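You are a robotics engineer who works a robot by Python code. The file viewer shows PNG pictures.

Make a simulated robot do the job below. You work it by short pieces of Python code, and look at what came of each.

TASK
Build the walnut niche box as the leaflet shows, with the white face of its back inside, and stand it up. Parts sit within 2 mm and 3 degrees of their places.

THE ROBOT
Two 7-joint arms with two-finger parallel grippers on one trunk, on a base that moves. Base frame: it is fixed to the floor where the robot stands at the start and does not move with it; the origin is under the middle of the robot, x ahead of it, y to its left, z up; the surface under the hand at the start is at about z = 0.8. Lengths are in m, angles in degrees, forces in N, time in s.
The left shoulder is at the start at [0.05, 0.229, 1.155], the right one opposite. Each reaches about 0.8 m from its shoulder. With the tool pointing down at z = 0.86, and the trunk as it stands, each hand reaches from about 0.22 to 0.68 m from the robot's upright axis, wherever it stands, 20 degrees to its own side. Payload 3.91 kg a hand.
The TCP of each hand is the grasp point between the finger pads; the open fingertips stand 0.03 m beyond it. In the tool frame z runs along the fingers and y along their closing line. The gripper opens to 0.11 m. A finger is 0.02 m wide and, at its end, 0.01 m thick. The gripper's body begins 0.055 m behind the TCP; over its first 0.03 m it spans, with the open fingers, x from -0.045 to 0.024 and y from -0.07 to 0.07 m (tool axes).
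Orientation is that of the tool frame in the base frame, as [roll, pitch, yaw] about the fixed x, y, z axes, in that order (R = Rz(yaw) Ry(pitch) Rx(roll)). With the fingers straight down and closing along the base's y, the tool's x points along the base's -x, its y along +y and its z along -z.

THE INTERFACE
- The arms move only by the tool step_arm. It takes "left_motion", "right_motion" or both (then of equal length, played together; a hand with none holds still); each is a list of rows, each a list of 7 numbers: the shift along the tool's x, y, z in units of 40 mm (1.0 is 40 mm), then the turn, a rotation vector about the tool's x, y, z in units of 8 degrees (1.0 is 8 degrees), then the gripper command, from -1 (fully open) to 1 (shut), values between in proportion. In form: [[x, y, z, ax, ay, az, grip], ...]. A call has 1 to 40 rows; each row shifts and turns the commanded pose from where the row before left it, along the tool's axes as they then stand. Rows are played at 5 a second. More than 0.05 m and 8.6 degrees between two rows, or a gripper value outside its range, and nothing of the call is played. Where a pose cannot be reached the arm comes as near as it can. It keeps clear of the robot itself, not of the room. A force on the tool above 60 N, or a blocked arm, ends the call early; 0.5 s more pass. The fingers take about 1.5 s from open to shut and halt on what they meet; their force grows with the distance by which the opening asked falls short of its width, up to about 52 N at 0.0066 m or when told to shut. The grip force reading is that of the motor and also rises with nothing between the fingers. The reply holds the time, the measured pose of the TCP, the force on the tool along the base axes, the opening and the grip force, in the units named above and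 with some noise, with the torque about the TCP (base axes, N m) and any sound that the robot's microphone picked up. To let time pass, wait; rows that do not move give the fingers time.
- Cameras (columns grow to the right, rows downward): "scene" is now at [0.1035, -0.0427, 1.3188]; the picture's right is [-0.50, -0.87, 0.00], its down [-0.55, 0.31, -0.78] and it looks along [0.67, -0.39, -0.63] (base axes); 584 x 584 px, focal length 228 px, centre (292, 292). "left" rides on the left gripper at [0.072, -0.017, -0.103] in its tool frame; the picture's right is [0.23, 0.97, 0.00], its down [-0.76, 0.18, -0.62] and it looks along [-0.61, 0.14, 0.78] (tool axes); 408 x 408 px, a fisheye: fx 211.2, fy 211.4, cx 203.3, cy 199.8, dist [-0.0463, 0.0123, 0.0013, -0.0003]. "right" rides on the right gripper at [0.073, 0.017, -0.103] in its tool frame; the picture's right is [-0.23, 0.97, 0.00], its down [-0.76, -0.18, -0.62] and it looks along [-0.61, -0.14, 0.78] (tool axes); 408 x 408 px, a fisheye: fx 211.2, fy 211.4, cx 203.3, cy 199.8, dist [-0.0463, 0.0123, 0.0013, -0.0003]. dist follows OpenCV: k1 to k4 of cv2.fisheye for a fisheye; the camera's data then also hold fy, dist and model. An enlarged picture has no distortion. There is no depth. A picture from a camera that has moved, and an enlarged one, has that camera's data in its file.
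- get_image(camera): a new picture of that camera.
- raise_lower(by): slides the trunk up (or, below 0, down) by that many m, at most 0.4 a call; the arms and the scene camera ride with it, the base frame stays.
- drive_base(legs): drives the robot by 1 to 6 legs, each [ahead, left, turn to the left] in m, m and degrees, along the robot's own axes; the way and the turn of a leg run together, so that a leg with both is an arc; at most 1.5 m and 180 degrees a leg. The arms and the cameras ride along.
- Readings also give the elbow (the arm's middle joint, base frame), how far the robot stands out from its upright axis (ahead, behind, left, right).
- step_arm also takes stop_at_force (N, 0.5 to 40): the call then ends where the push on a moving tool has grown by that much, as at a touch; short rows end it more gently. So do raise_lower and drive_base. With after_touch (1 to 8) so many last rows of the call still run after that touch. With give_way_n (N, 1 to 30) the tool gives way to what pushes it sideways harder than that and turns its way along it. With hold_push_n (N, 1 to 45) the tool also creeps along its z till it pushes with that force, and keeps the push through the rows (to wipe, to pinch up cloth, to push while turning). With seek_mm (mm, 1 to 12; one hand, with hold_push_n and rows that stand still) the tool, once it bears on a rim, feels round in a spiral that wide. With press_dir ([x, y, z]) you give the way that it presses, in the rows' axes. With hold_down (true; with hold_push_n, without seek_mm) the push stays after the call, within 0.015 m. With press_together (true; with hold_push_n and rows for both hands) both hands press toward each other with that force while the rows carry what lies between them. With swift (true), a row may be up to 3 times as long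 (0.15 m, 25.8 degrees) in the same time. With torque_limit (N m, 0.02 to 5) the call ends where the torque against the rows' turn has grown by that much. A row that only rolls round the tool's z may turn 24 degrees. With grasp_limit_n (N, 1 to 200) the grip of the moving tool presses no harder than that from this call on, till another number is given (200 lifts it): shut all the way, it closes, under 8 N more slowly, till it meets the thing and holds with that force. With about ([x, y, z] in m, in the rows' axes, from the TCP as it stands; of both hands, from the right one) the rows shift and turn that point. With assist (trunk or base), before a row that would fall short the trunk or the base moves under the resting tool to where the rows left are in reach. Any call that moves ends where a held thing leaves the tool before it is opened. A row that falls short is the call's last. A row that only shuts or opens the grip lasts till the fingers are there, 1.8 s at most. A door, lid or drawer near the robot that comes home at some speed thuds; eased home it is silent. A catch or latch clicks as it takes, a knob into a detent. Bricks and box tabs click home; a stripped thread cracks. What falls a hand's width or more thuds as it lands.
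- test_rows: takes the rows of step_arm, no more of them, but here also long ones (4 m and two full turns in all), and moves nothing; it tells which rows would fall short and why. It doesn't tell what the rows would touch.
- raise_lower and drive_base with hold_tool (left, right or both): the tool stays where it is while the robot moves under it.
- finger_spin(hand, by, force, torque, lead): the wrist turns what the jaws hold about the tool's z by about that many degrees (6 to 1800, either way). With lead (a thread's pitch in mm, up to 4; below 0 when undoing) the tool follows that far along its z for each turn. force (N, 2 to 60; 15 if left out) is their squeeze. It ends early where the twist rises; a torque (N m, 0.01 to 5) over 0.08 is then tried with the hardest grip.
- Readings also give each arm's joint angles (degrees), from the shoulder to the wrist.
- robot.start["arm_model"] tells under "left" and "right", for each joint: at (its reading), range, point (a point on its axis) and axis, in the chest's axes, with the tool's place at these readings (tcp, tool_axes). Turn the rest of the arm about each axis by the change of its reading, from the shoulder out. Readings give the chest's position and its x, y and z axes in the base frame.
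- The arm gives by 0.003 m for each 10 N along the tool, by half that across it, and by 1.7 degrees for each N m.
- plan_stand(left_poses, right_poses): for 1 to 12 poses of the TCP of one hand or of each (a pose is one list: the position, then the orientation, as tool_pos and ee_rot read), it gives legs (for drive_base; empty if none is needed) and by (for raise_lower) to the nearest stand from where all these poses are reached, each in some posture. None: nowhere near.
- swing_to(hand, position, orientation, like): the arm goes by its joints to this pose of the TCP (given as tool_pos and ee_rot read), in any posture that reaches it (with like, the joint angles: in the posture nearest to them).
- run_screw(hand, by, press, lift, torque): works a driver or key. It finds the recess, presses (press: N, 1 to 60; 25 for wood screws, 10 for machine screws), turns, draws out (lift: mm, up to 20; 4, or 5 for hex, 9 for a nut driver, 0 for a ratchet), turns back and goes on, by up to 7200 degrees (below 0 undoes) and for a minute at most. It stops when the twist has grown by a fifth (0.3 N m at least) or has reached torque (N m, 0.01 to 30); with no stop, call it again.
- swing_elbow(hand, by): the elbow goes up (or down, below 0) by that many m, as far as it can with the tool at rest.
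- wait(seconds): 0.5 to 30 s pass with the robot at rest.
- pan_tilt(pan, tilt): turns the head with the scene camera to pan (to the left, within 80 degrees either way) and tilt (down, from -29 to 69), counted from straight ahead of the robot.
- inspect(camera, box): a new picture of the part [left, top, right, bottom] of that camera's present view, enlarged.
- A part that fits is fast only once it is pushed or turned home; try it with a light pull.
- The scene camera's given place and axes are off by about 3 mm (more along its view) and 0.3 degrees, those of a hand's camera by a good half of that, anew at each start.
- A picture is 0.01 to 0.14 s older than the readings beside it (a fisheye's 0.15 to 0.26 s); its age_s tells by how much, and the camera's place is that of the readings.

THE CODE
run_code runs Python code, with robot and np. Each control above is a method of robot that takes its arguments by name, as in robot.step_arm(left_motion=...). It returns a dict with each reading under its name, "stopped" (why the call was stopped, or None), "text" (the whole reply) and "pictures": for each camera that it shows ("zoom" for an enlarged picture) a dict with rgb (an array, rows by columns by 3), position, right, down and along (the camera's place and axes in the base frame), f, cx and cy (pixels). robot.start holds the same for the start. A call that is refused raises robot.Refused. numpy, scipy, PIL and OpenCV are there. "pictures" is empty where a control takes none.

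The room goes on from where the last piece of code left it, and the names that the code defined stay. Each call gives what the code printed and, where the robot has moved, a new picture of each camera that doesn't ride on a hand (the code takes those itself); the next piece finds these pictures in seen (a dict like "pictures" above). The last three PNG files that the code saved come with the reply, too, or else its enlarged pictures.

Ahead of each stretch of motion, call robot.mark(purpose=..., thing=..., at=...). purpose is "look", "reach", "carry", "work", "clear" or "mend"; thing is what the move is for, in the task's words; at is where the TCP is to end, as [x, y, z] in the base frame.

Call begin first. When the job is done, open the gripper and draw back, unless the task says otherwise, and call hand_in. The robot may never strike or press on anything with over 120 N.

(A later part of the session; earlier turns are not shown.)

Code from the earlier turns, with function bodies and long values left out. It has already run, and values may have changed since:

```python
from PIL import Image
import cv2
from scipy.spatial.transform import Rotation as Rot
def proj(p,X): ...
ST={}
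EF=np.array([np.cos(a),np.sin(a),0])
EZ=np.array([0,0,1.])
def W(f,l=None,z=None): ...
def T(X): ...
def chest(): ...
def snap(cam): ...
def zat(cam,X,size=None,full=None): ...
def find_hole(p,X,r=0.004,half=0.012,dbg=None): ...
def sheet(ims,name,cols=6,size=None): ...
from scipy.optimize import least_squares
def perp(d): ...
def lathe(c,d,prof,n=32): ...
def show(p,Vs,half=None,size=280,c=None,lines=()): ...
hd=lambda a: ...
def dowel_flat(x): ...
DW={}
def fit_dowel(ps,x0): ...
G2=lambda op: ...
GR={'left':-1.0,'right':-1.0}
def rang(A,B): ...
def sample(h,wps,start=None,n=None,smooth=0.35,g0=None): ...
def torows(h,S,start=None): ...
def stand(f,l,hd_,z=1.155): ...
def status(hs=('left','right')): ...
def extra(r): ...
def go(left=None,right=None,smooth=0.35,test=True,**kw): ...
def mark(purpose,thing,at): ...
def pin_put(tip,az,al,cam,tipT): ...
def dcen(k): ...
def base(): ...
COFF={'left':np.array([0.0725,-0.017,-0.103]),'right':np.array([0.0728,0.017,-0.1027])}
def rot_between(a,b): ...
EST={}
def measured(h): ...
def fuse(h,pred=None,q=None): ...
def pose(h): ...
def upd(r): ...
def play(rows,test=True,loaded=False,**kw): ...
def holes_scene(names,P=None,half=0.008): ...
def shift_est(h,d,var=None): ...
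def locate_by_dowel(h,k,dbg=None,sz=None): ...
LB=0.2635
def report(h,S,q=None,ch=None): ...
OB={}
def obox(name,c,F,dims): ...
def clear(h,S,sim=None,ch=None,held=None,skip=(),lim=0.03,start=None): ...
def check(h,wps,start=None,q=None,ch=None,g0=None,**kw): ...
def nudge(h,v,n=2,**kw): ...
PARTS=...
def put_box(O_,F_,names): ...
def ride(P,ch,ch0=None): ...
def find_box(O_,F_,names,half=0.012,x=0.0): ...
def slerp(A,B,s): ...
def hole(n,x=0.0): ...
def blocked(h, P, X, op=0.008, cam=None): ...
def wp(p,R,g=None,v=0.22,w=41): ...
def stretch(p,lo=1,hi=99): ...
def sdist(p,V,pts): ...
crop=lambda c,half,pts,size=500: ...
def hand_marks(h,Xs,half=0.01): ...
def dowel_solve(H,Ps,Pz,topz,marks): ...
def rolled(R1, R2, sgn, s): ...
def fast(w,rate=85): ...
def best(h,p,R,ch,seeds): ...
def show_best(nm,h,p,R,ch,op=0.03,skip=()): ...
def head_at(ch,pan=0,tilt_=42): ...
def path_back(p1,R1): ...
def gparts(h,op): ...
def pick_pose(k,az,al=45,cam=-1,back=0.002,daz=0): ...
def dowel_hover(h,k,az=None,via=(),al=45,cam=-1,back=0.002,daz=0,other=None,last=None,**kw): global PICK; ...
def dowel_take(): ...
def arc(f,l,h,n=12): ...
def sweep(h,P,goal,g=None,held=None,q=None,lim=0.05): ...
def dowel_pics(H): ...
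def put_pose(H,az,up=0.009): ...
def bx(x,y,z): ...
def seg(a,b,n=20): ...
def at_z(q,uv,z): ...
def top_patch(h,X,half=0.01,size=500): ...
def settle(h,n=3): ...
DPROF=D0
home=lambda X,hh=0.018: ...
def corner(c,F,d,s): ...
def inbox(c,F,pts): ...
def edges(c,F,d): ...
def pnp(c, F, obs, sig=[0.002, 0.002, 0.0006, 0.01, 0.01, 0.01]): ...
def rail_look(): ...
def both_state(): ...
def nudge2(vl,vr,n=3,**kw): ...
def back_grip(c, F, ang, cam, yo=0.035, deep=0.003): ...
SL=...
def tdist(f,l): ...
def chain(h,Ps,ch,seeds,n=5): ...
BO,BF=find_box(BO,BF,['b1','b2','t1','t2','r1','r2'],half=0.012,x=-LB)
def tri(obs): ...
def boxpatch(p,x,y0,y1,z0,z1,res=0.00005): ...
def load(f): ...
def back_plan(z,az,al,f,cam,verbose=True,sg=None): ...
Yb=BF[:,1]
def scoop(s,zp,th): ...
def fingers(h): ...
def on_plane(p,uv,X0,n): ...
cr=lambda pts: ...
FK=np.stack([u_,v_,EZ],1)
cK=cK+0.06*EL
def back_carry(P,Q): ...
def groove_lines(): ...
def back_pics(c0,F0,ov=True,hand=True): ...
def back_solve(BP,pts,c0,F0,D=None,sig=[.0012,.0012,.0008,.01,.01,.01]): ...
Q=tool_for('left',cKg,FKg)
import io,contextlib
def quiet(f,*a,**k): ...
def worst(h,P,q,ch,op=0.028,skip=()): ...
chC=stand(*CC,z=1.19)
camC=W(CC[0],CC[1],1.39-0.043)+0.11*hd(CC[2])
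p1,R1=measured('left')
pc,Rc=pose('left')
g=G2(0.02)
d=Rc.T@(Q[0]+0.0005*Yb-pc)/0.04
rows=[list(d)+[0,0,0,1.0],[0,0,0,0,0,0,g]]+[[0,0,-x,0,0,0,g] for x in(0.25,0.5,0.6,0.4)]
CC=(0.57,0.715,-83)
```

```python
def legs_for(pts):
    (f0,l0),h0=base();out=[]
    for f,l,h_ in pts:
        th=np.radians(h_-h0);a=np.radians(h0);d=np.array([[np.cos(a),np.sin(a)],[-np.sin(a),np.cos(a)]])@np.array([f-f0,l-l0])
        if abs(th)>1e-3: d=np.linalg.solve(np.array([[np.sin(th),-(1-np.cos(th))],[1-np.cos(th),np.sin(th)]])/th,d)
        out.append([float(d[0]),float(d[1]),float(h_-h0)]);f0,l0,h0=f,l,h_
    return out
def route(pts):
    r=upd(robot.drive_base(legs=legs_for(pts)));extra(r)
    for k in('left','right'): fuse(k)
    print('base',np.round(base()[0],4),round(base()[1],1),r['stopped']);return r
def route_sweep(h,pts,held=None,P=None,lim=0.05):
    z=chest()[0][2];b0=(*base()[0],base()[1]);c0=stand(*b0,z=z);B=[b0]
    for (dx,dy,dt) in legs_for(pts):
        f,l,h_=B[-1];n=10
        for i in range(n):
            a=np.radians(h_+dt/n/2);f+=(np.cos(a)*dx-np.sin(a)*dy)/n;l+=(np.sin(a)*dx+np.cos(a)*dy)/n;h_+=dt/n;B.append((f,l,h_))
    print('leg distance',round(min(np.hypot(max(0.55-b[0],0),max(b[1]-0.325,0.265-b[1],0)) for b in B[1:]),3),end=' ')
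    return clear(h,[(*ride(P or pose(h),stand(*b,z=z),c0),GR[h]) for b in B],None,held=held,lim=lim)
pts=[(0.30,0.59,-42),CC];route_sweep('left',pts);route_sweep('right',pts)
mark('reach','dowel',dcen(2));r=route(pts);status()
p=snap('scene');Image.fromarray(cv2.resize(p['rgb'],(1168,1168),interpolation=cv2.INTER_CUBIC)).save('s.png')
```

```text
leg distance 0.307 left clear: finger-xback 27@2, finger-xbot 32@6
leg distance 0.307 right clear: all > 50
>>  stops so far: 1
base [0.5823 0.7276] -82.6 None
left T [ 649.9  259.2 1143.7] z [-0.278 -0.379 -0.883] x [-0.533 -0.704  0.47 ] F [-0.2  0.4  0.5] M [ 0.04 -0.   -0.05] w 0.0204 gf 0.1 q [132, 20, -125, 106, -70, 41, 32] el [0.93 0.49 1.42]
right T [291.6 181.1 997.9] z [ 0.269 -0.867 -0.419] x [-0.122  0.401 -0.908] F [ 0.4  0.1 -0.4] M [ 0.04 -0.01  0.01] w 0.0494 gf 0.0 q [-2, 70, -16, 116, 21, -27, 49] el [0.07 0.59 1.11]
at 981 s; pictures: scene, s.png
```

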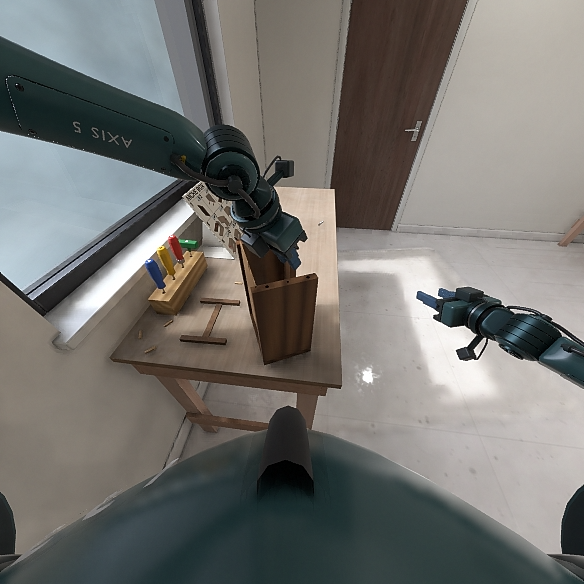

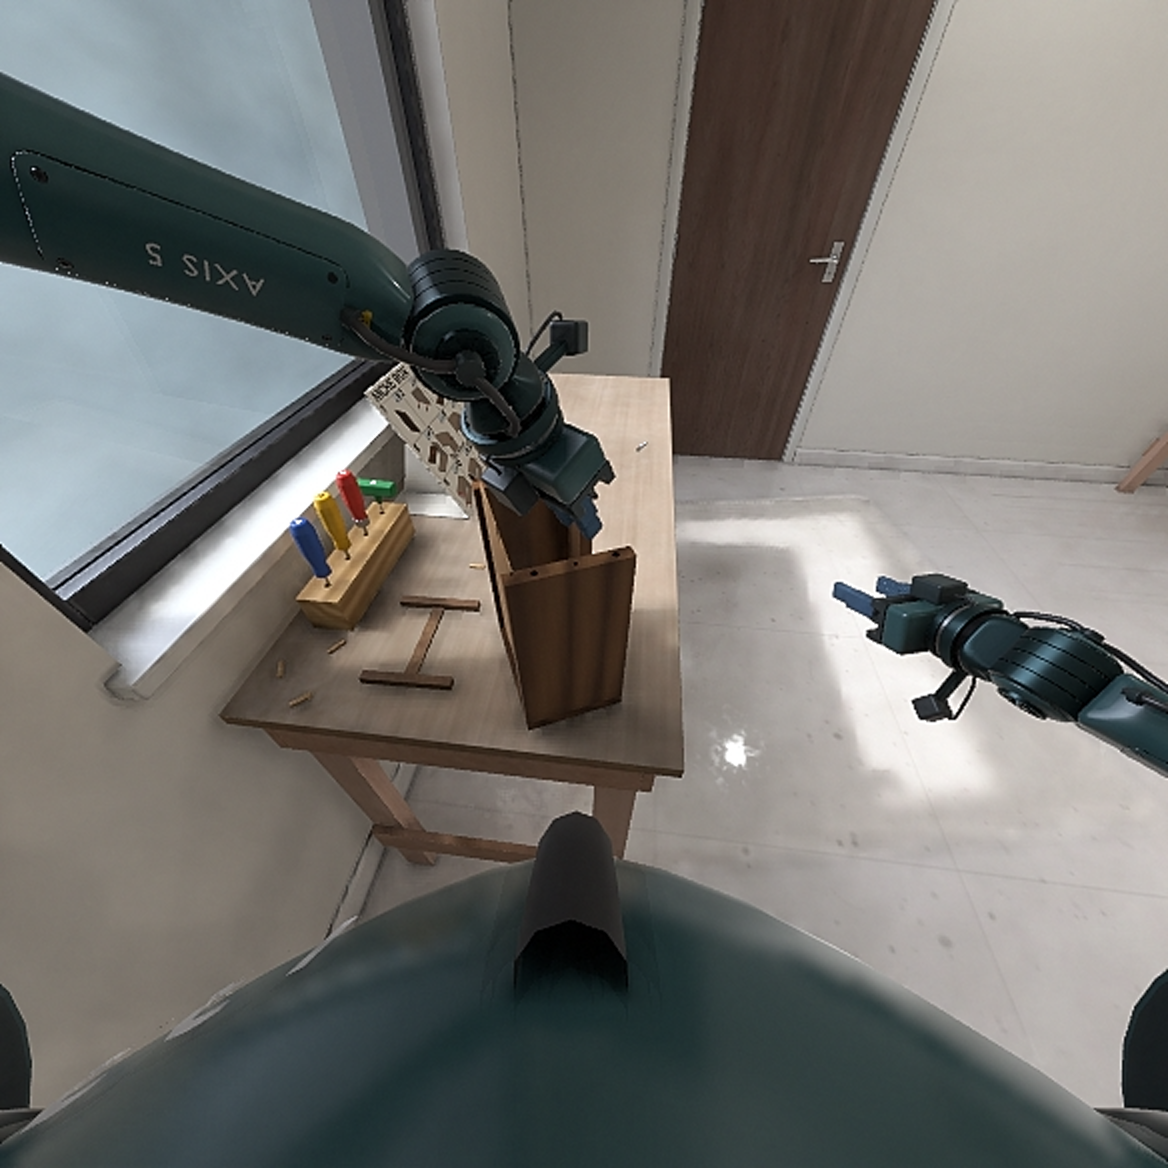

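```python
dbg=[]
for k in (1,2,3):
    qq=zat('scene',dcen(k),size=40);x,e=fit_dowel([qq],DW[k]);print(k,np.round((x-DW[k])*[1000,1000,1],2));DW[k]=x;dbg.append(show(qq,[dowel_flat(x)]))
sheet(dbg,'b.png',cols=3)
ob_edges=lambda k:edges(OB[k][0],OB[k][1],2*OB[k][2])
q=zat('scene',W(1.1,0.25,0.88),size=170);Ls=[seg(W(1.16,0.4,z),W(1.16,-0.2,z)) for z in(0.89,0.935)]+[seg(W(1.16,0.4,0.89),W(1.16,0.4,0.935)),seg(W(1.16,0.4,0.935),W(1.2,0.4,0.935))]
Image.fromarray(show(q,[],half=292,size=1000,c=(292,292),lines=Ls+ob_edges('rack')+ob_edges('drivers'))).save('a.png')
print(np.round(T(at_z(p,(367/2,843/2),0.08)),3),np.round(T(at_z(p,(385/2,850/2),0.0)),3))
```

```text
1 [-0.76  1.33 -0.1 ]
2 [-0.67  1.3   0.23]
3 [-0.75  1.28 -0.06]
[1.199 0.301 0.08 ] [1.179 0.292 0.   ]
at 981 s; pictures: b.png, a.png
```

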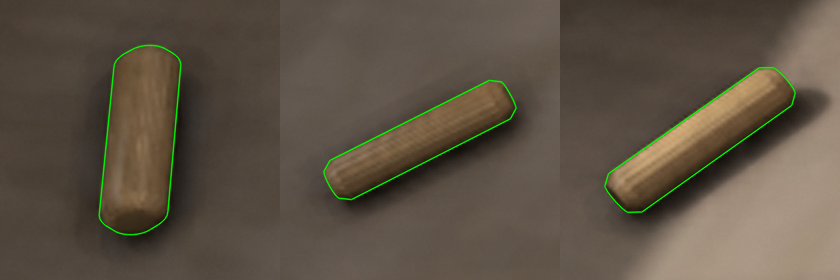

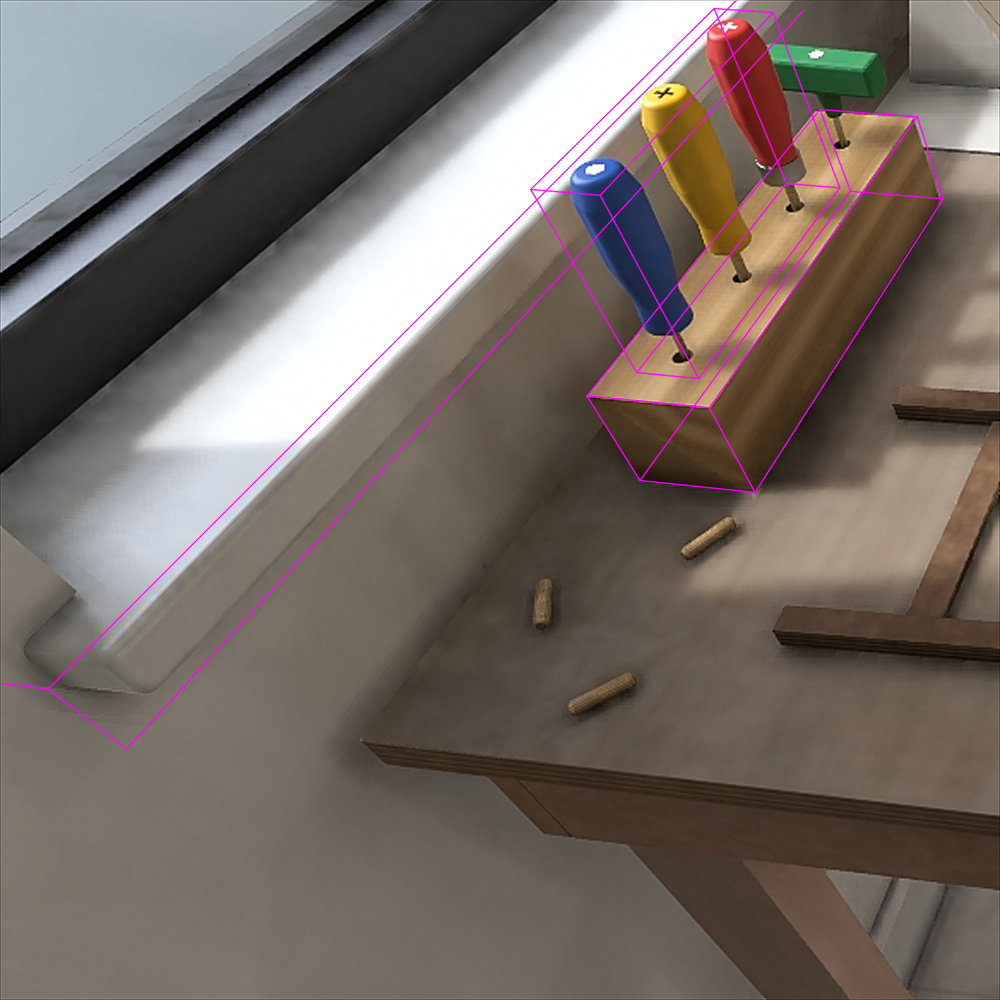

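```python
OB.pop('leg',None);h='left'
def put_of(H,az,al,cam,tipT,up=0.006): return pin_put(H+up*EZ,az,al,cam,tipT)
def carry_wps(p1,R1,p2,R2,sg,lift=0.06):
    top=p2[2]+0.035
    at=lambda a,z,t:wp(np.r_[(p1*(1-a)+a*p2)[:2],z],rolled(R1,R2,sg,t))
    return [wp(p1+lift*EZ-0.01*EF,R1,v=0.18)]+fast([at(0.15,p1[2]+0.19,0.25),at(0.4,top,0.6),at(0.88,top,0.97)],80)+[wp(p2+0.012*EZ,R2,v=0.12),wp(p2,R2,v=0.05)]
def fetch_wps(p1,R1,p,R):
    at=lambda a,z,t:wp(np.r_[(p1*(1-a)+a*p)[:2],z],slerp(R1,R,t))
    return fast([at(0.1,max(p1[2],1.14),0.05),at(0.5,1.14,0.5),at(0.85,1.0,0.95)],60)
P0=pose(h);q0=np.array(ST['left_joint angles'],float)
for k,az,al,cam,n,az2 in((2,DW[2][2]-180,20,1,'b2',-140),(3,DW[3][2]-180,22,-1,'t1',-128),(1,DW[1][2],45,1,'b1',-140)):
    p,R,tipT,dT=pick_pose(k,az,al,cam,back=0.0005 if al<30 else 0.002);print('== dowel',k)
    s=check(h,fetch_wps(*P0,p,R)+[wp(p+0.05*EZ,R,G2(0.028)),wp(p,R)],start=P0,q=q0,skip=('apron',),lim=0.04);bestv=None
    p2,R2=put_of(hole(n,-LB),az2,al,cam,tipT)
    for sg in(1,-1):
        s2=check(h,carry_wps(p,R,p2,R2,sg),start=(p,R),q=s['q'][-1],g0=1.0,skip=('apron',),lim=0.04)
        if s2['err']<0.001 and(bestv is None or s2['margin']>bestv['margin']): bestv=s2
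    P0=(p2,R2);q0=bestv['q'][-1]
```

```text
== dowel 2
left n 16 err 0.0 margin 23 elbow z min 1.19 q end [79, 65, -118, 78, -65, 38, -55]
left clear: finger-table 0@15, body-sill 15@15, upperarm-wall 23@11, finger-xback 25@2, finger-xbot 31@1, ring-sill 33@15, wrist-sill 33@15, forearm-wall 38@11
left n 20 err 0.0 margin 19 elbow z min 1.19 q end [79, 43, -88, 121, -144, 28, -132]
left clear: finger-table 11@0, upperarm-wall 16@7, body-sill 16@0, finger-xbot 17@19, body-xback 28@19, forearm-wall 31@7, body-xbot 32@19, camera-xbot 34@18, ring-sill 37@0
left n 19 err 0.0 margin 4 elbow z min 0.96 q end [25, 3, -21, 121, -138, 75, 165]
left clear: finger-table 11@0, upperarm-wall 17@6, body-sill 17@0, finger-xbot 17@18, body-xback 28@18, forearm-wall 32@6, body-xbot 32@18, camera-xbot 34@17, ring-sill 38@0
== dowel 3
left n 16 err 190.9 margin 0 elbow z min 1.12 q end [55, 52, -73, 60, -90, 51, -172]
left clear: finger-table 0@15, body-sill 22@15, finger-rack 22@14, finger-xbot 22@0, finger-xback 29@3, body-rack 30@15, finger-rest 32@15, body-xback 33@0, upperarm-wall 36@8, camera-xbot 37@0, body-xbot 38@0, body-drivers 40@14
left n 19 err 703.0 margin 0 elbow z min 1.12 q end [84, 51, -90, 98, -100, 18, 6]
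left clear: finger-table 10@0, finger-xtop 17@18, finger-xback 17@18, body-sill 24@0, finger-rack 27@1, body-drivers 36@3, body-rack 38@0, upperarm-wall 38@7
left n 18 err 184.1 margin 0 elbow z min 1.12 q end [66, 48, -65, 98, -105, 31, 0]
left clear: finger-table 11@0, finger-xtop 17@17, finger-xback 17@17, body-sill 24@0, finger-rack 27@1, body-rack 38@0, upperarm-wall 39@8, body-drivers 39@2
Traceback (most recent call last):
  File "code320", line 18, in <module>
    P0=(p2,R2);q0=bestv['q'][-1]
                  ~~~~~^^^^^
TypeError: 'NoneType' object is not subscriptable
at 981 s; pictures: none, as the robot has not moved
```

```python
def fetch_wps(p1,R1,p,R,sg):
    at=lambda a,z,t:wp(np.r_[(p1*(1-a)+a*p)[:2],z],rolled(R1,R,sg,t))
    return fast([at(0.1,max(p1[2],1.14),0.08),at(0.5,1.14,0.55),at(0.8,1.0,0.97)],80)
P0=pose(h);q0=np.array(ST['left_joint angles'],float)
for k,az,al,cam,n,az2 in((2,DW[2][2]-180,20,-1,'b2',-140),(3,DW[3][2]-180,22,-1,'t1',-128),(1,DW[1][2],45,-1,'b1',-140)):
    p,R,tipT,dT=pick_pose(k,az,al,cam,back=0.0005 if al<30 else 0.002);print('== dowel',k)
    s=check(h,fetch_wps(*P0,p,R,-1)+[wp(p+0.05*EZ,R,G2(0.028)),wp(p,R)],start=P0,q=q0,skip=('apron',),lim=0.035)
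    p2,R2=put_of(hole(n,-LB),az2,al,cam,tipT)
    s2=check(h,carry_wps(p,R,p2,R2,1),start=(p,R),q=s['q'][-1],g0=1.0,skip=('apron',),lim=0.035)
    P0=(p2,R2);q0=s2['q'][-1]
```

```text
== dowel 2
left n 17 err 0.0 margin 10 elbow z min 1.2 q end [83, 64, -125, 78, -61, 36, 123]
left clear: finger-table 0@16, body-sill 15@16, camera-sill 17@16, finger-xback 25@2, upperarm-wall 27@13, finger-xbot 31@0, ring-sill 33@16, wrist-sill 33@16
left n 20 err 0.0 margin 19 elbow z min 1.19 q end [79, 43, -88, 121, -144, 28, 49]
left clear: body-xback 10@19, finger-table 11@0, body-xbot 12@19, upperarm-wall 16@7, body-sill 16@0, finger-xbot 17@19, camera-sill 19@0, forearm-wall 31@7
== dowel 3
left n 19 err 0.0 margin 9 elbow z min 1.13 q end [61, 52, -86, 60, -82, 47, 143]
left clear: finger-table 0@18, body-xback 13@0, body-xbot 18@0, body-sill 22@18, finger-rack 22@17, finger-xbot 22@0, finger-xback 22@3, body-rack 30@18, finger-rest 32@18
left n 19 err 0.0 margin 24 elbow z min 1.14 q end [72, 50, -74, 98, -103, 26, 2]
left clear: finger-table 10@0, finger-xtop 17@18, finger-xback 17@18, body-sill 24@0, finger-rack 27@1, upperarm-wall 33@7
== dowel 1
left n 20 err 101.0 margin 0 elbow z min 0.93 q end [8, 6, 26, 90, -164, 55, 172]
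left clear: finger-table 0@19, body-sill 20@18, finger-xback 20@0, finger-xtop 21@0, upperarm-wall 32@9
left n 22 err 73.5 margin 0 elbow z min 0.93 q end [57, 40, -45, 125, -110, 78, 13]
left clear: finger-table 11@0, finger-xback 16@21, finger-xbot 20@21, body-sill 22@0
at 981 s; pictures: none, as the robot has not moved
```

```python
def fetch(h,k,az,al,cam,via,back=0.002,last=None,lim=0.03,go_=True,other=None):
    global PICK
    p,R,tipT,dT=pick_pose(k,az,al,cam,back);PICK=dict(h=h,k=k,p=p,R=R,dT=dT,az=az,cam=cam,al=al,tipN=tipT)
    w=via(p,R)+[wp(p+(0.05*EZ if last is None else last),R,G2(0.026)),wp(p+0.012*EZ,R,v=0.1)]
    S=sample(h,w);s=report(h,S);clear(h,S[1:],s,lim=lim,skip=('apron',))
    t=robot.test_rows(**{h+'_motion':torows(h,S)})['text'] if not go_ else None
    if not go_: print(t);return
    mark('reach','dowel',p);r=go(**{h:w},**(other or {}),swift=True,loaded=True);upd(robot.wait(seconds=0.6));settle(h,2);status([h])
    dbg=[];off,d=locate_by_dowel(h,k,dbg);print('hand offset',np.round(T(off)*1000,2));PICK['off']=off;return dbg
dbg=fetch(h,2,DW[2][2]-180,20,-1,lambda p,R:fetch_wps(*pose(h),p,R,-1),back=0.0005)
BO,BF=find_box(BO,BF,['b1','b2','t1','t2','r1','r2'],half=0.012,x=-LB);put_box(BO,BF,['A','bot','top','rail','back'])
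G={n:hole(n,-LB) for n in('b1','b2','t1','t2','r1','r2')};EH=holes_scene(list(G),G,0.008);print({n:np.round(BF.T@(EH[n]-G[n])*1000,2).tolist() for n in EH})
sheet(dbg,'a.png')
```

```text
left n 18 err 0.0 margin 10 elbow z min 1.21 q end [85, 66, -124, 79, -63, 38, 125]
left clear: finger-table 12@16, body-sill 15@16, camera-sill 18@16, finger-xback 25@1, upperarm-wall 27@13
>>  stops so far: 1
left T [1057.4  318.2  844.7] z [-0.244 -0.243 -0.939] x [ 0.661  0.667 -0.344] F [-0.1  0.   0. ] M [ 0.02 -0.01  0.01] w 0.0254 gf 0.1 q [84, 66, -123, 80, -65, 38, 126] el [1.11 0.6  1.2 ]
hand offset [-1.45  1.82 -0.64]
box seen ['b1', 'b2', 't1', 't2', 'r1', 'r2'] err 0.28 O [708.6 309.8 818. ] turn -0.34
{'b1': [0.0, 0.02, -0.16], 'b2': [0.0, -0.09, -0.1], 't1': [0.0, 0.05, 0.22], 't2': [0.0, -0.03, 0.29], 'r1': [0.0, 0.02, -0.09], 'r2': [0.0, -0.02, -0.17]}
at 985 s; pictures: scene, a.png
```

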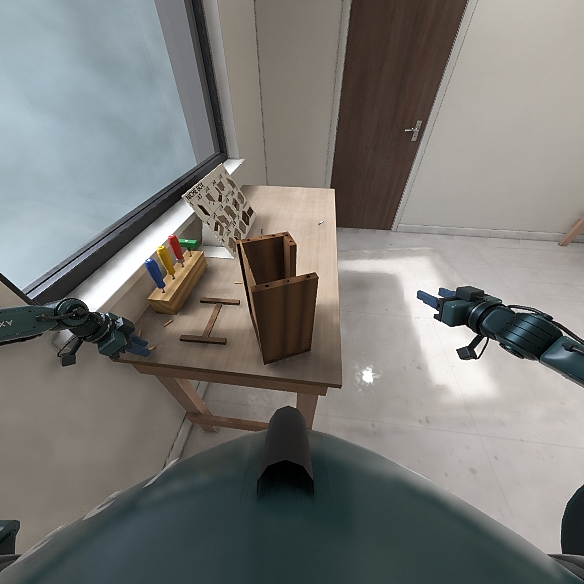

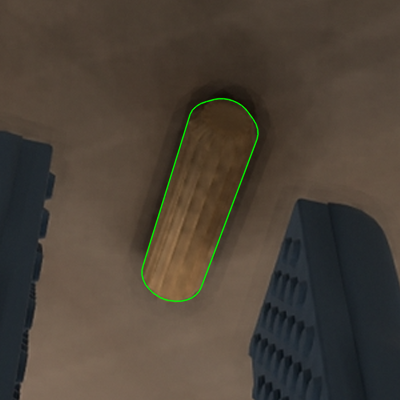

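```python
dowel_take()
def put_pose(H,az,up=0.009):
    R=pin_put(H,az,PICK['al'],PICK['cam'],PICK['tipT'])[1];R=rot_between(R@PICK['dT'],-EZ)@R;return H+up*EZ-R@PICK['tipT'],R
def bring(H,az2,sg,wps=None,other=None):
    h=PICK['h'];p1,R1=pose(h);p2,R2=put_pose(H,az2,0.006);w=(wps or carry_wps)(p1,R1,p2,R2,sg)
    V=lathe(PICK['tipT']-0.015*PICK['dT'],PICK['dT'],DPROF);s=check(h,w,held=[V],lim=0.025,skip=('apron',))
    mark('carry','dowel',p2-0.018*EZ);r=go(**{h:w},**(other or {}),swift=True,loaded=True);upd(robot.wait(seconds=1.0));settle(h);status([h])
H=EH['t1'];bring(H,-128,1)
ims=dowel_pics(H);sheet(ims,'a.png',cols=2)
marks=hand_marks(h,[EH[n] for n in('t1','t2','r1','r2')])
q=snap(h);Image.fromarray(cv2.resize(q['rgb'],(816,816),interpolation=cv2.INTER_CUBIC)).save('b.png')
```

```text
>>  stops so far: 1
>>  stops so far: 1
taken: F [-0.  -0.4  0.9] w 0.0062 gf 51.6
left n 18 err 0.0 margin 26 elbow z min 1.2 q end [87, 52, -94, 99, -102, 14, 9]
left clear: held-xtop 6@17, held-table 12@0, finger-table 12@0, body-sill 14@0, camera-sill 15@0, held-xback 16@17, finger-xtop 17@17, finger-xback 17@17, upperarm-wall 18@6
>>  stops so far: 1
left T [ 782.5  148.  1113. ] z [-0.578 -0.737 -0.35 ] x [-0.219 -0.272  0.937] F [ 0.1 -0.9  0.2] M [-0.02  0.01  0.04] w 0.0061 gf 51.9 q [92, 51, -102, 99, -103, 10, 13] el [1.07 0.52 1.24]
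mark [ 3.69 -0.06  0.  ]
mark [4.09 0.   0.  ]
mark [ 4.36 -0.24  0.  ]
at 992 s; pictures: scene, a.png, b.png
```

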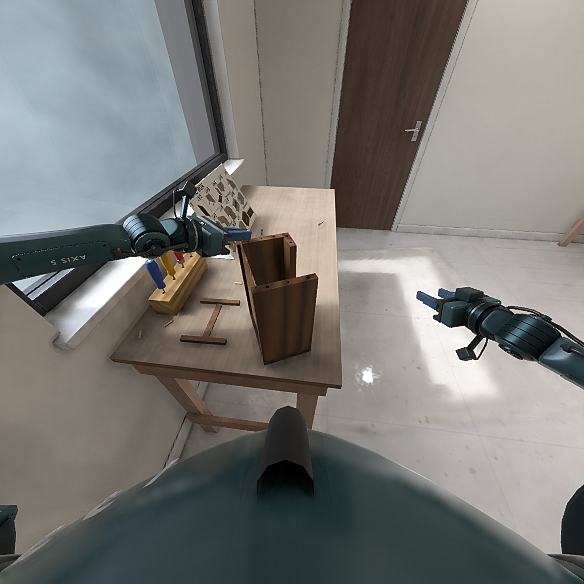

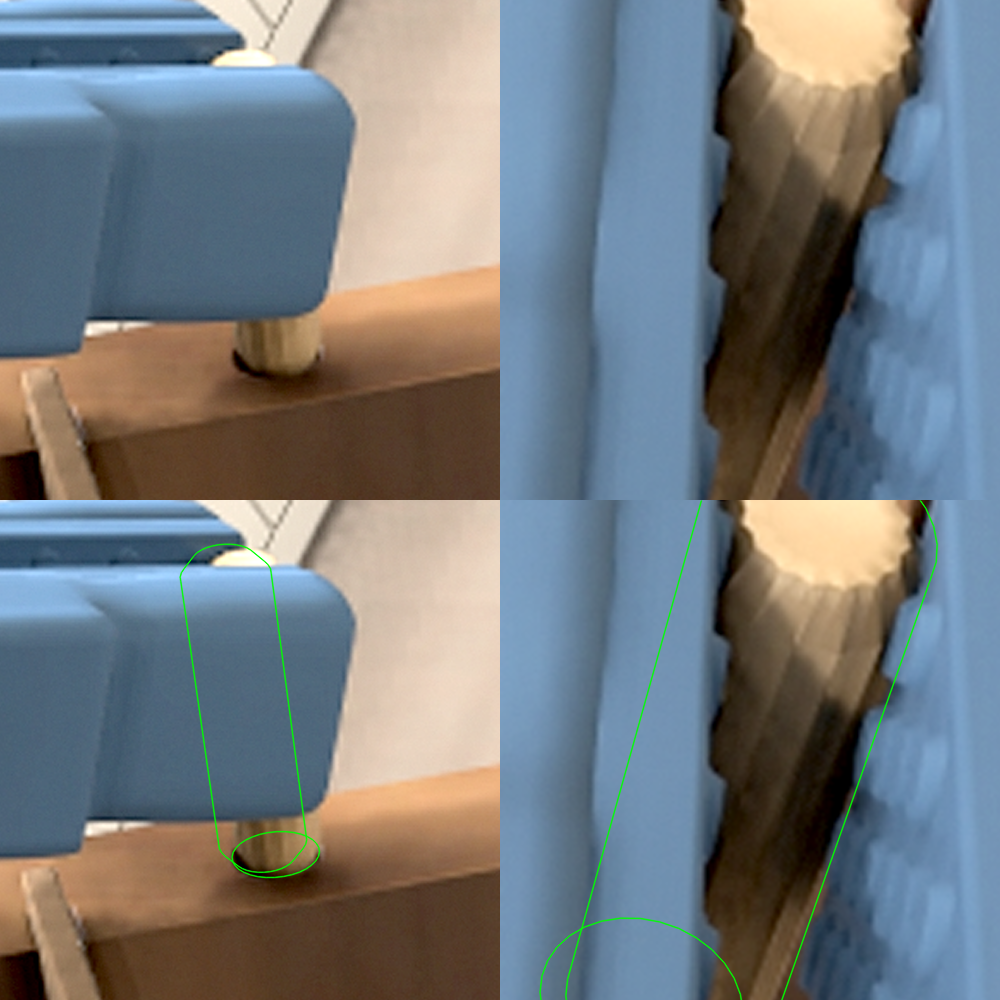

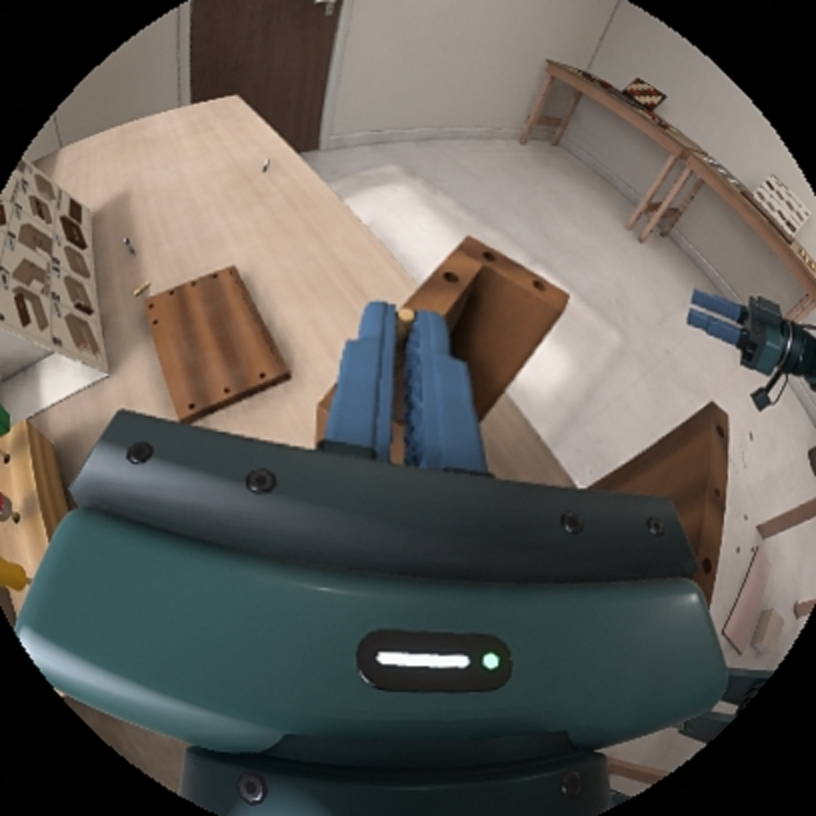

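```python
p1,R1=pose(h);p2,R2=put_pose(H,-128,0.006);print(np.round(T(p1-p2)*1000,1),round(rang(R1,R2),2),np.round(T(p1+R1@PICK['tipT']-H)*1000,1),np.round(T(R1@PICK['dT']),3))
Ps=[(212,62),(225,52),(245,48),(265,53),(278,66),(237,325),(239,348),(255,371),(280,377),(305,369),(320,345),(319,322)]
ims=dowel_solve(H,Ps,[(345,305),(322,370),(287,480)],(328,10),[])
print(snap(h)['mis'],COFF,marks and [np.round(T(b-a)*1000,1) for a,b in marks])
fz=snap(h);L=[lathe(EH[n],EZ,[(0,.004)]) for n in EH]
ims2=[show(stretch(zat(h,EH[n],size=40,full=fz)),L,half=204,size=500,c=(204,204)) for n in('t2','r2','b2','b1')]
sheet(ims+ims2,'a.png',cols=3)
```

```text
[ 0.3  1.7 -4.9] 0.55 [0.4 1.9 0.9] [ 0.008  0.004 -1.   ]
hand [-1.04 -0.37 -0.  ] top in hand [-0.62  0.09  0.53] axis [ 0.007 -0.007 -1.   ] rms 0.78
tip-H [-0.88  0.99  0.13]
0.0922016000389857 {'left': array([ 0.0725, -0.017 , -0.103 ]), 'right': array([ 0.0728,  0.017 , -0.1027])} [array([ 3.7, -0.1,  0. ]), array([4.1, 0. , 0. ]), array([ 4.4, -0.2,  0. ])]
at 992 s; pictures: a.png
```

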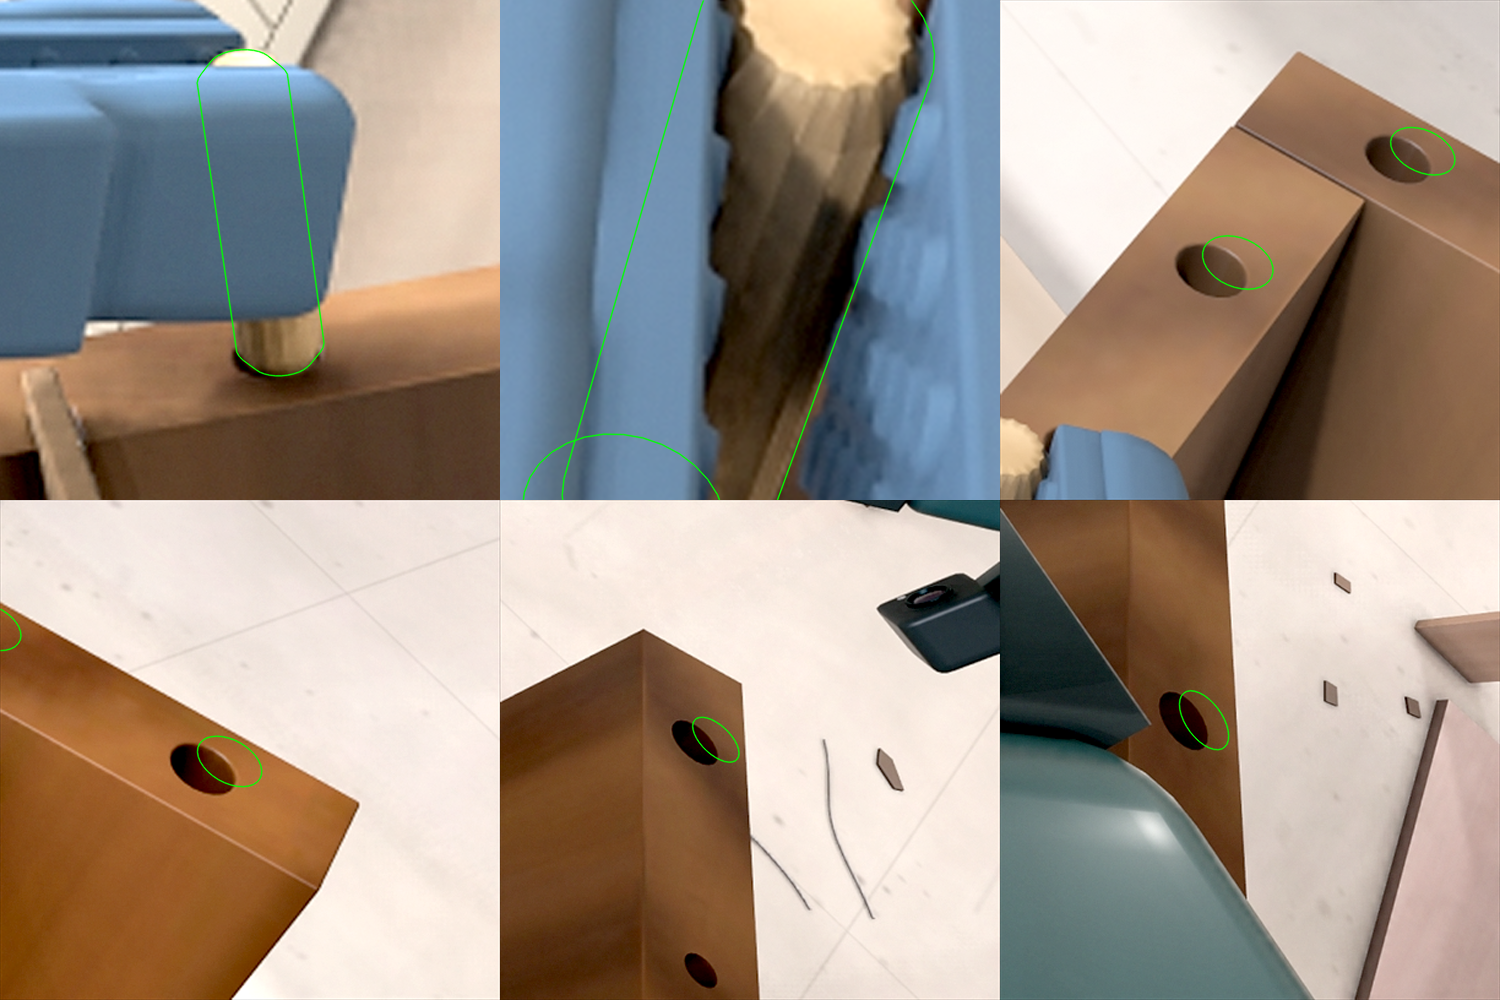

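```python
def push3(H,Fmax=22,comp=0.0006):
    h=PICK['h'];dh,tT,dd=PICK['sol'];shift_est(h,dh,0.0003**2)
    p1,R1=pose(h);R2=rot_between(R1@dd,-EZ)@R1;p2=H-R2@tT;depth=(tT-np.array([PICK['cam']*0.01,0,0.03]))@dd;PICK['p2']=p2;print('free length',round(depth*1000,1))
    mark('work','dowel',p2-0.018*EZ);h0=min(max((p1+R1@tT-H)[2]-0.002,0.0015),0.0035)
    go(**{h:[wp(p2+h0*EZ,R2,v=0.02 if h0>0.003 else 0.008),wp(p2+0.001*EZ,R2,v=0.015),wp(p2-0.006*EZ,R2,v=0.012)]},smooth=0.2,loaded=True)
    for i in range(7):
        F=T(ST[h+'_force']);m=T(measured(h)[0]-p2);cmd=T(pose(h)[0]-p2);print('F',np.round(F,1),'at',np.round(m*1000,1),'cmd',np.round(cmd*1000,1))
        deep=0.5*(-m[2])+0.5*(-cmd[2]-F[2]*comp)
        if ST['stopped'] or F[2]>Fmax or deep>depth-0.001: break
        if F[2]>7 and deep<0.002: print('not entering');return False
        lat=np.array([F[0],F[1],0])*0.0002*(np.hypot(F[0],F[1])>2.5)
        nudge(h,W(lat)-min(0.0055,max(0.002,(depth-deep)*2))*EZ,n=2)
    PICK['deep']=deep;return True
ok=push3(H);print(ok)
cmdP=pose(h);EST[h]=measured(h);ims=dowel_pics(H);EST[h]=cmdP;sheet([ims[0],ims[2]],'a.png',cols=2)
```

```text
free length 11.5
>>  stops so far: 1
F [1.4 0.9 3.9] at [-0.4  0.  -0.6] cmd [ 0.  0. -6.]
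>>  stops so far: 1
F [ 1.  0. 11.] at [-0.4  0.3 -1.1] cmd [  0.    0.  -11.5]
>>  stops so far: 1
F [ 2.6  1.3 17.1] at [ 0.3  0.5 -1.6] cmd [  0.   0. -17.]
>>  stops so far: 1
F [ 2.7 -0.4 23.4] at [ 0.4  0.4 -1.8] cmd [  0.5   0.3 -22.5]
True
at 995 s; pictures: scene, a.png
```

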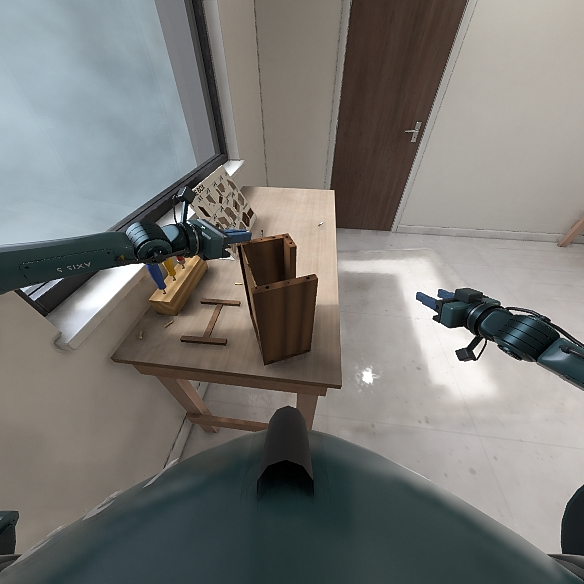

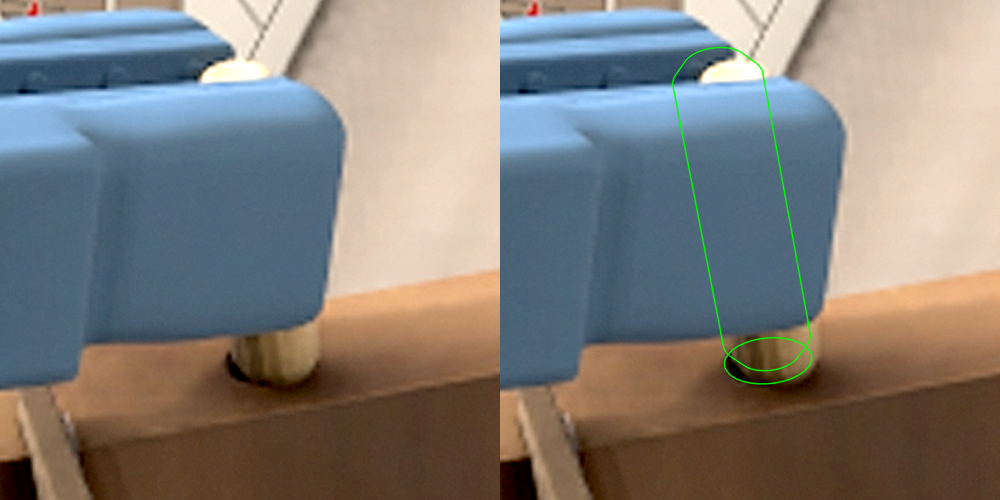

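```python
p2=PICK['p2'];pc,Rc=pose(h);mark('mend','dowel',p2+0.003*EZ)
go(left=[wp(p2+0.001*EZ,Rc,v=0.04),wp(p2+0.003*EZ+W(np.array([0.0007,-0.0013,0])),Rc,v=0.01)],smooth=0.15,loaded=True);upd(robot.wait(seconds=0.7));print(np.round(T(ST[h+'_force']),1))
PICK['tipT'],PICK['dT']=PICK['sol'][1:];cmdP=pose(h);settle(h);print(np.round(T(pose(h)[0]-cmdP[0])*1000,1),round(rang(pose(h)[1],cmdP[1]),2))
ims=dowel_pics(H);sheet(ims,'a.png',cols=2);marks=hand_marks(h,[EH[n] for n in('t2','r1')])
```

```text
>>  stops so far: 1
[-0.8  0.4 -0.7]
[-0.9 -0.6  2.3] 0.31
mark [ 1.72 -1.1   0.  ]
mark [ 1.63 -1.08  0.  ]
at 997 s; pictures: scene, a.png
```

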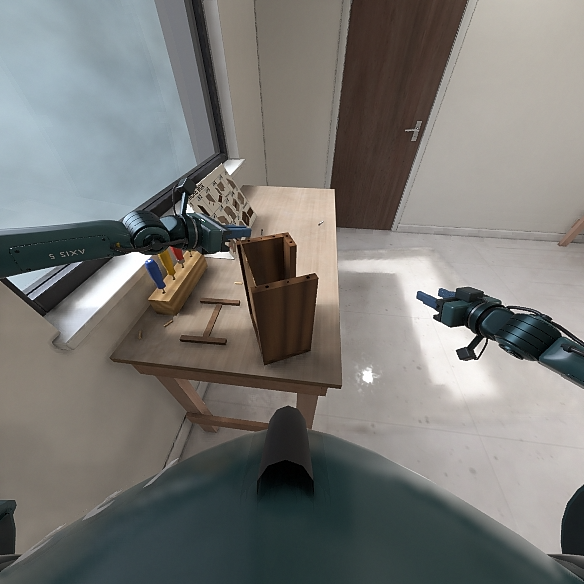

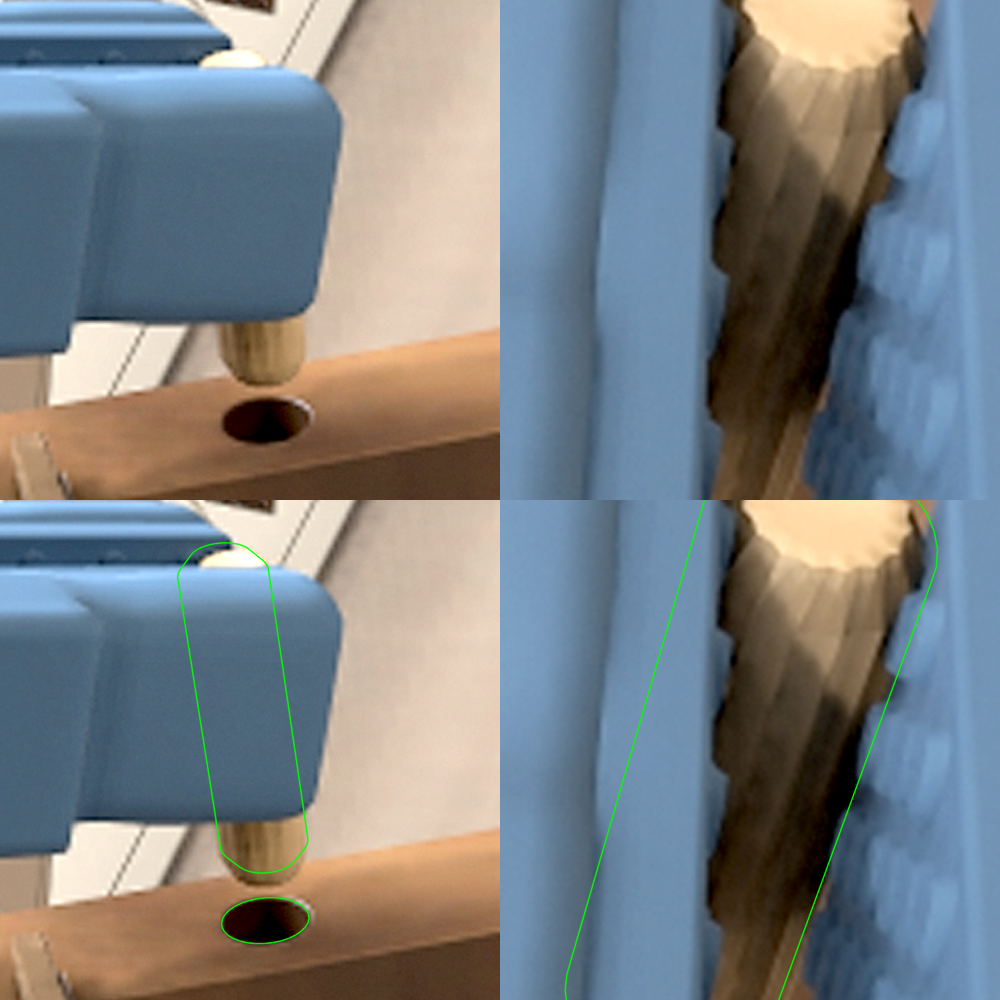

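```python
def moved2(p,dh,dR):
    z=dict(p);z['position']=p['tcp']+dh+dR@(p['position']-p['tcp'])
    for k in('right','down','along'): z[k]=dR@p[k]
    return z
def hole_marks(h,Xs):
    fz=snap(h);out=[]
    for n,X in Xs.items():
        if (X-fz['position'])@fz['along']<0.02: continue
        uv=proj(fz,X)[0]
        if not(30<uv[0]<378 and 25<uv[1]<300): continue
        q=zat(h,X,size=48,full=fz);h_=find_hole(q,X,half=0.011)
        if h_ and h_['rms']<0.00012 and h_['s']>10 and 0.0034<h_['r']<0.0044: out.append((X,q,h_['uv'],n))
    print('marks',[m[3] for m in out]);return out
def dowel_solve(H,Ps,Pz,topz,marks):
    P=PICK;h=P['h'];ps,pz=P['ps'],P['pz'];Ps=crop(P['cs'],P['hs'],Ps) if len(Ps) else [];Pz=crop(P['cz'],P['hz'],Pz) if len(Pz) else [];topz=crop(P['cz'],P['hz'],[topz])[0] if topz else None
    p1,R1=pose(h);dT=P['dT'];topT=P['tipT']-0.03*dT;a,b=perp(dT)
    def model(x):
        dh=x[:3]/1000;dR=Rot.from_rotvec(np.radians(x[8:])).as_matrix();d=dT+a*x[6]/100+b*x[7]/100;d/=np.linalg.norm(d);return dh,dR,topT+x[3:6]/1000,d
    def res(x):
        dh,dR,tp,d=model(x);top=p1+dh+dR@R1@tp;dw=dR@R1@d;V=lathe(top+0.015*dw,dw,[(s,r*0.985) for s,r in DPROF]);z=moved2(pz,dh,dR);ks=np.linalg.norm(top-ps['position'])/ps['f']*1000;kz=np.linalg.norm(top-z['position'])/z['f']*1000
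        r=[x[:3]/1.0,x[3:6]/[0.9,0.25,0.9],x[6:8]/5,x[8:]/0.3]
        if len(Ps): r.append(sdist(ps,V,Ps)*ks/0.15)
        if len(Pz): r.append(sdist(z,V,Pz)*kz/0.3)
        if topz is not None: r.append((proj(z,top)[0]-topz)*kz/0.15)
        for X,q,uv,n in marks: r.append((proj(moved2(q,dh,dR),X)[0]-uv)/q['f']/0.0011)
        return np.concatenate(r)
    s=least_squares(res,np.zeros(11),jac=lambda x:np.stack([(res(x+0.02*e)-res(x-0.02*e))/0.04 for e in np.eye(11)],1));dh,dR,tp,d=model(s.x)
    tipf=lambda x:(lambda m:T(p1+m[0]+m[1]@R1@(m[2]+0.03*m[3])-H)*1000)(model(x));J=np.stack([(tipf(s.x+0.02*e)-tipf(s.x-0.02*e))/0.04 for e in np.eye(11)],1);sd=np.sqrt(np.diag(J@np.linalg.inv(s.jac.T@s.jac)@J.T))
    print('hand',np.round(T(dh)*1000,2),np.round(T(s.x[8:]),2),'in hand',np.round(s.x[3:6],2),'axis',np.round(T(dR@R1@d),3),'rms',round(np.sqrt((s.fun**2).mean()),2),'tip-H',np.round(tipf(s.x),2),'+-',np.round(sd,2))
    top=p1+dh+dR@R1@tp;dw=dR@R1@d;P['sol']=(dh,R1.T@(top+0.03*dw-p1-dh),R1.T@dw);V2=lathe(top+0.015*dw,dw,DPROF)
    return [show(stretch(ps),[V2,lathe(H,EZ,[(0,.004)])],half=P['hs'],size=500,c=P['cs']),show(stretch(moved2(pz,dh,dR)),[V2],half=P['hz'],size=500,c=P['cz'])]
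def dowel_pics(H):
    h=PICK['h'];p1,R1=pose(h);tip=p1+R1@PICK['tipT'];d=R1@PICK['dT'];V=lathe(tip-0.015*d,d,DPROF)
    ps=zat('scene',tip-0.012*d,size=32);pz=zat(h,tip-0.018*d,size=60);cs=proj(ps,tip-0.011*d)[0];cz=proj(pz,tip-0.019*d)[0]
    PICK.update(ps=ps,pz=pz,cs=cs,cz=cz,hs=0.024*ps['f']/np.linalg.norm(tip-ps['position']),hz=110)
    return [show(stretch(q),Vs,half=hf,size=500,c=c) for Vs in([],[V,lathe(H,EZ,[(0,.004)])]) for q,hf,c in((ps,PICK['hs'],cs),(pz,110,cz))]
def rehole():
    o=holes_scene(list(EH),EH,0.008);print('holes moved',{n:np.round(T(o[n]-EH[n])[:2]*1000,1).tolist() for n in o});EH.update(o)
rehole();H=EH['t1'];marks=hole_marks(h,{n:EH[n] for n in EH if n!='t1'})
ims=dowel_solve(H,[(200,62),(212,52),(233,48),(255,53),(268,66),(219,325),(222,356),(238,379),(264,386),(290,377),(305,352),(303,322)],[(345,305),(322,370),(305,440)],(328,-4),marks);sheet(ims,'a.png',cols=2)
```

```text
holes moved {'b1': [-0.0, -0.0], 'b2': [0.0, -0.0], 't1': [0.0, 0.0], 't2': [0.1, 0.0], 'r1': [-0.0, -0.0], 'r2': [0.1, -0.1]}
marks ['b1', 'b2', 't2', 'r1', 'r2']
hand [-1.22  1.36  0.06] [-0.04  0.11  0.02] in hand [ 0.13 -0.16  0.2 ] axis [ 0.016  0.044 -0.999] rms 0.66 tip-H [-0.93  0.46  5.69] +- [0.12 0.29 0.16]
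at 997 s; pictures: a.png
```

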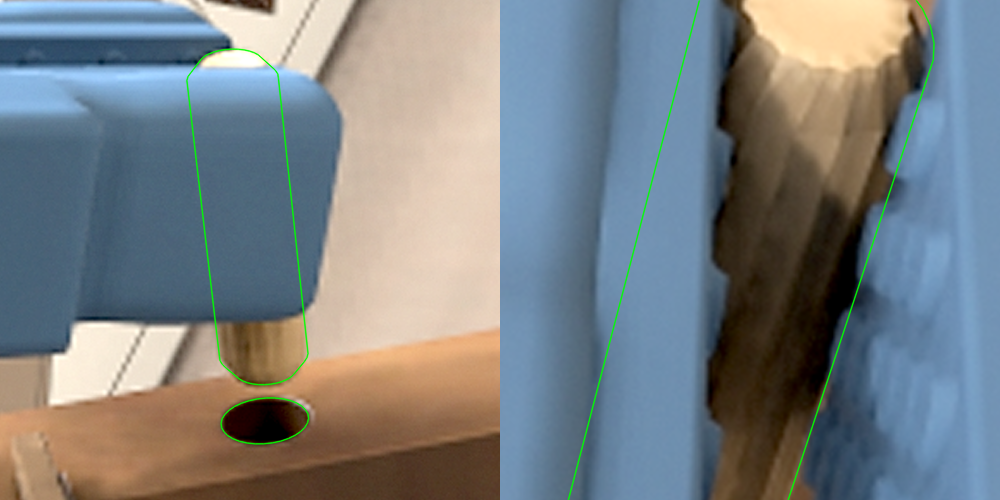

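```python
def push3(H,Fmax=22):
    h=PICK['h'];dh,tT,dd=PICK['sol'];shift_est(h,dh,0.0003**2)
    p1,R1=pose(h);R2=rot_between(R1@dd,-EZ)@R1;p2=H-R2@tT;depth=(tT-np.array([PICK['cam']*0.01,0,0.03]))@dd;PICK['p2']=p2;print('free length',round(depth*1000,1))
    mark('work','dowel',p2-0.018*EZ)
    go(**{h:[wp(p2+0.0035*EZ,R2,v=0.02,w=10),wp(p2+0.001*EZ,R2,v=0.012),wp(p2-0.007*EZ,R2,v=0.012)]},smooth=0.2,loaded=True)
    for i in range(7):
        F=T(ST[h+'_force']);m=T((measured(h)[0]+measured(h)[0])/2+dh-p2);cmd=T(pose(h)[0]-p2);print('F',np.round(F,1),'at',np.round(m*1000,1),'cmd',np.round(cmd*1000,1));deep=-m[2]
        if F[2]>8 and deep<0.002: print('not entering');return False
        if ST['stopped'] or F[2]>Fmax or deep>depth-0.001: break
        lat=np.array([F[0],F[1],0])*0.0002*(np.hypot(F[0],F[1])>2.5)
        nudge(h,W(lat)-min(0.006,max(0.003,(depth-deep)*2.5))*EZ,n=2)
    PICK['deep']=deep;return True
ok=push3(H);print(ok)
cmdP=pose(h);EST[h]=measured(h);ims=dowel_pics(H);EST[h]=cmdP;sheet([ims[0],ims[2]],'a.png',cols=2)
```

```text
free length 11.2
>>  stops so far: 1
F [-0.7 -1.1  4.1] at [ 0.5 -0.9 -3.6] cmd [ 0.  0. -7.]
>>  stops so far: 1
F [ 0.1 -2.1 10.6] at [-1.  -0.4 -6.9] cmd [  0.   0. -13.]
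>>  stops so far: 1
F [-0.1 -3.8 14.8] at [ 0.6  0.1 -8.1] cmd [  0.   0. -19.]
>>  stops so far: 1
F [-0.4 -1.8 20.7] at [  0.9   0.3 -11.5] cmd [ -0.   -0.8 -25. ]
True
at 1001 s; pictures: scene, a.png
```

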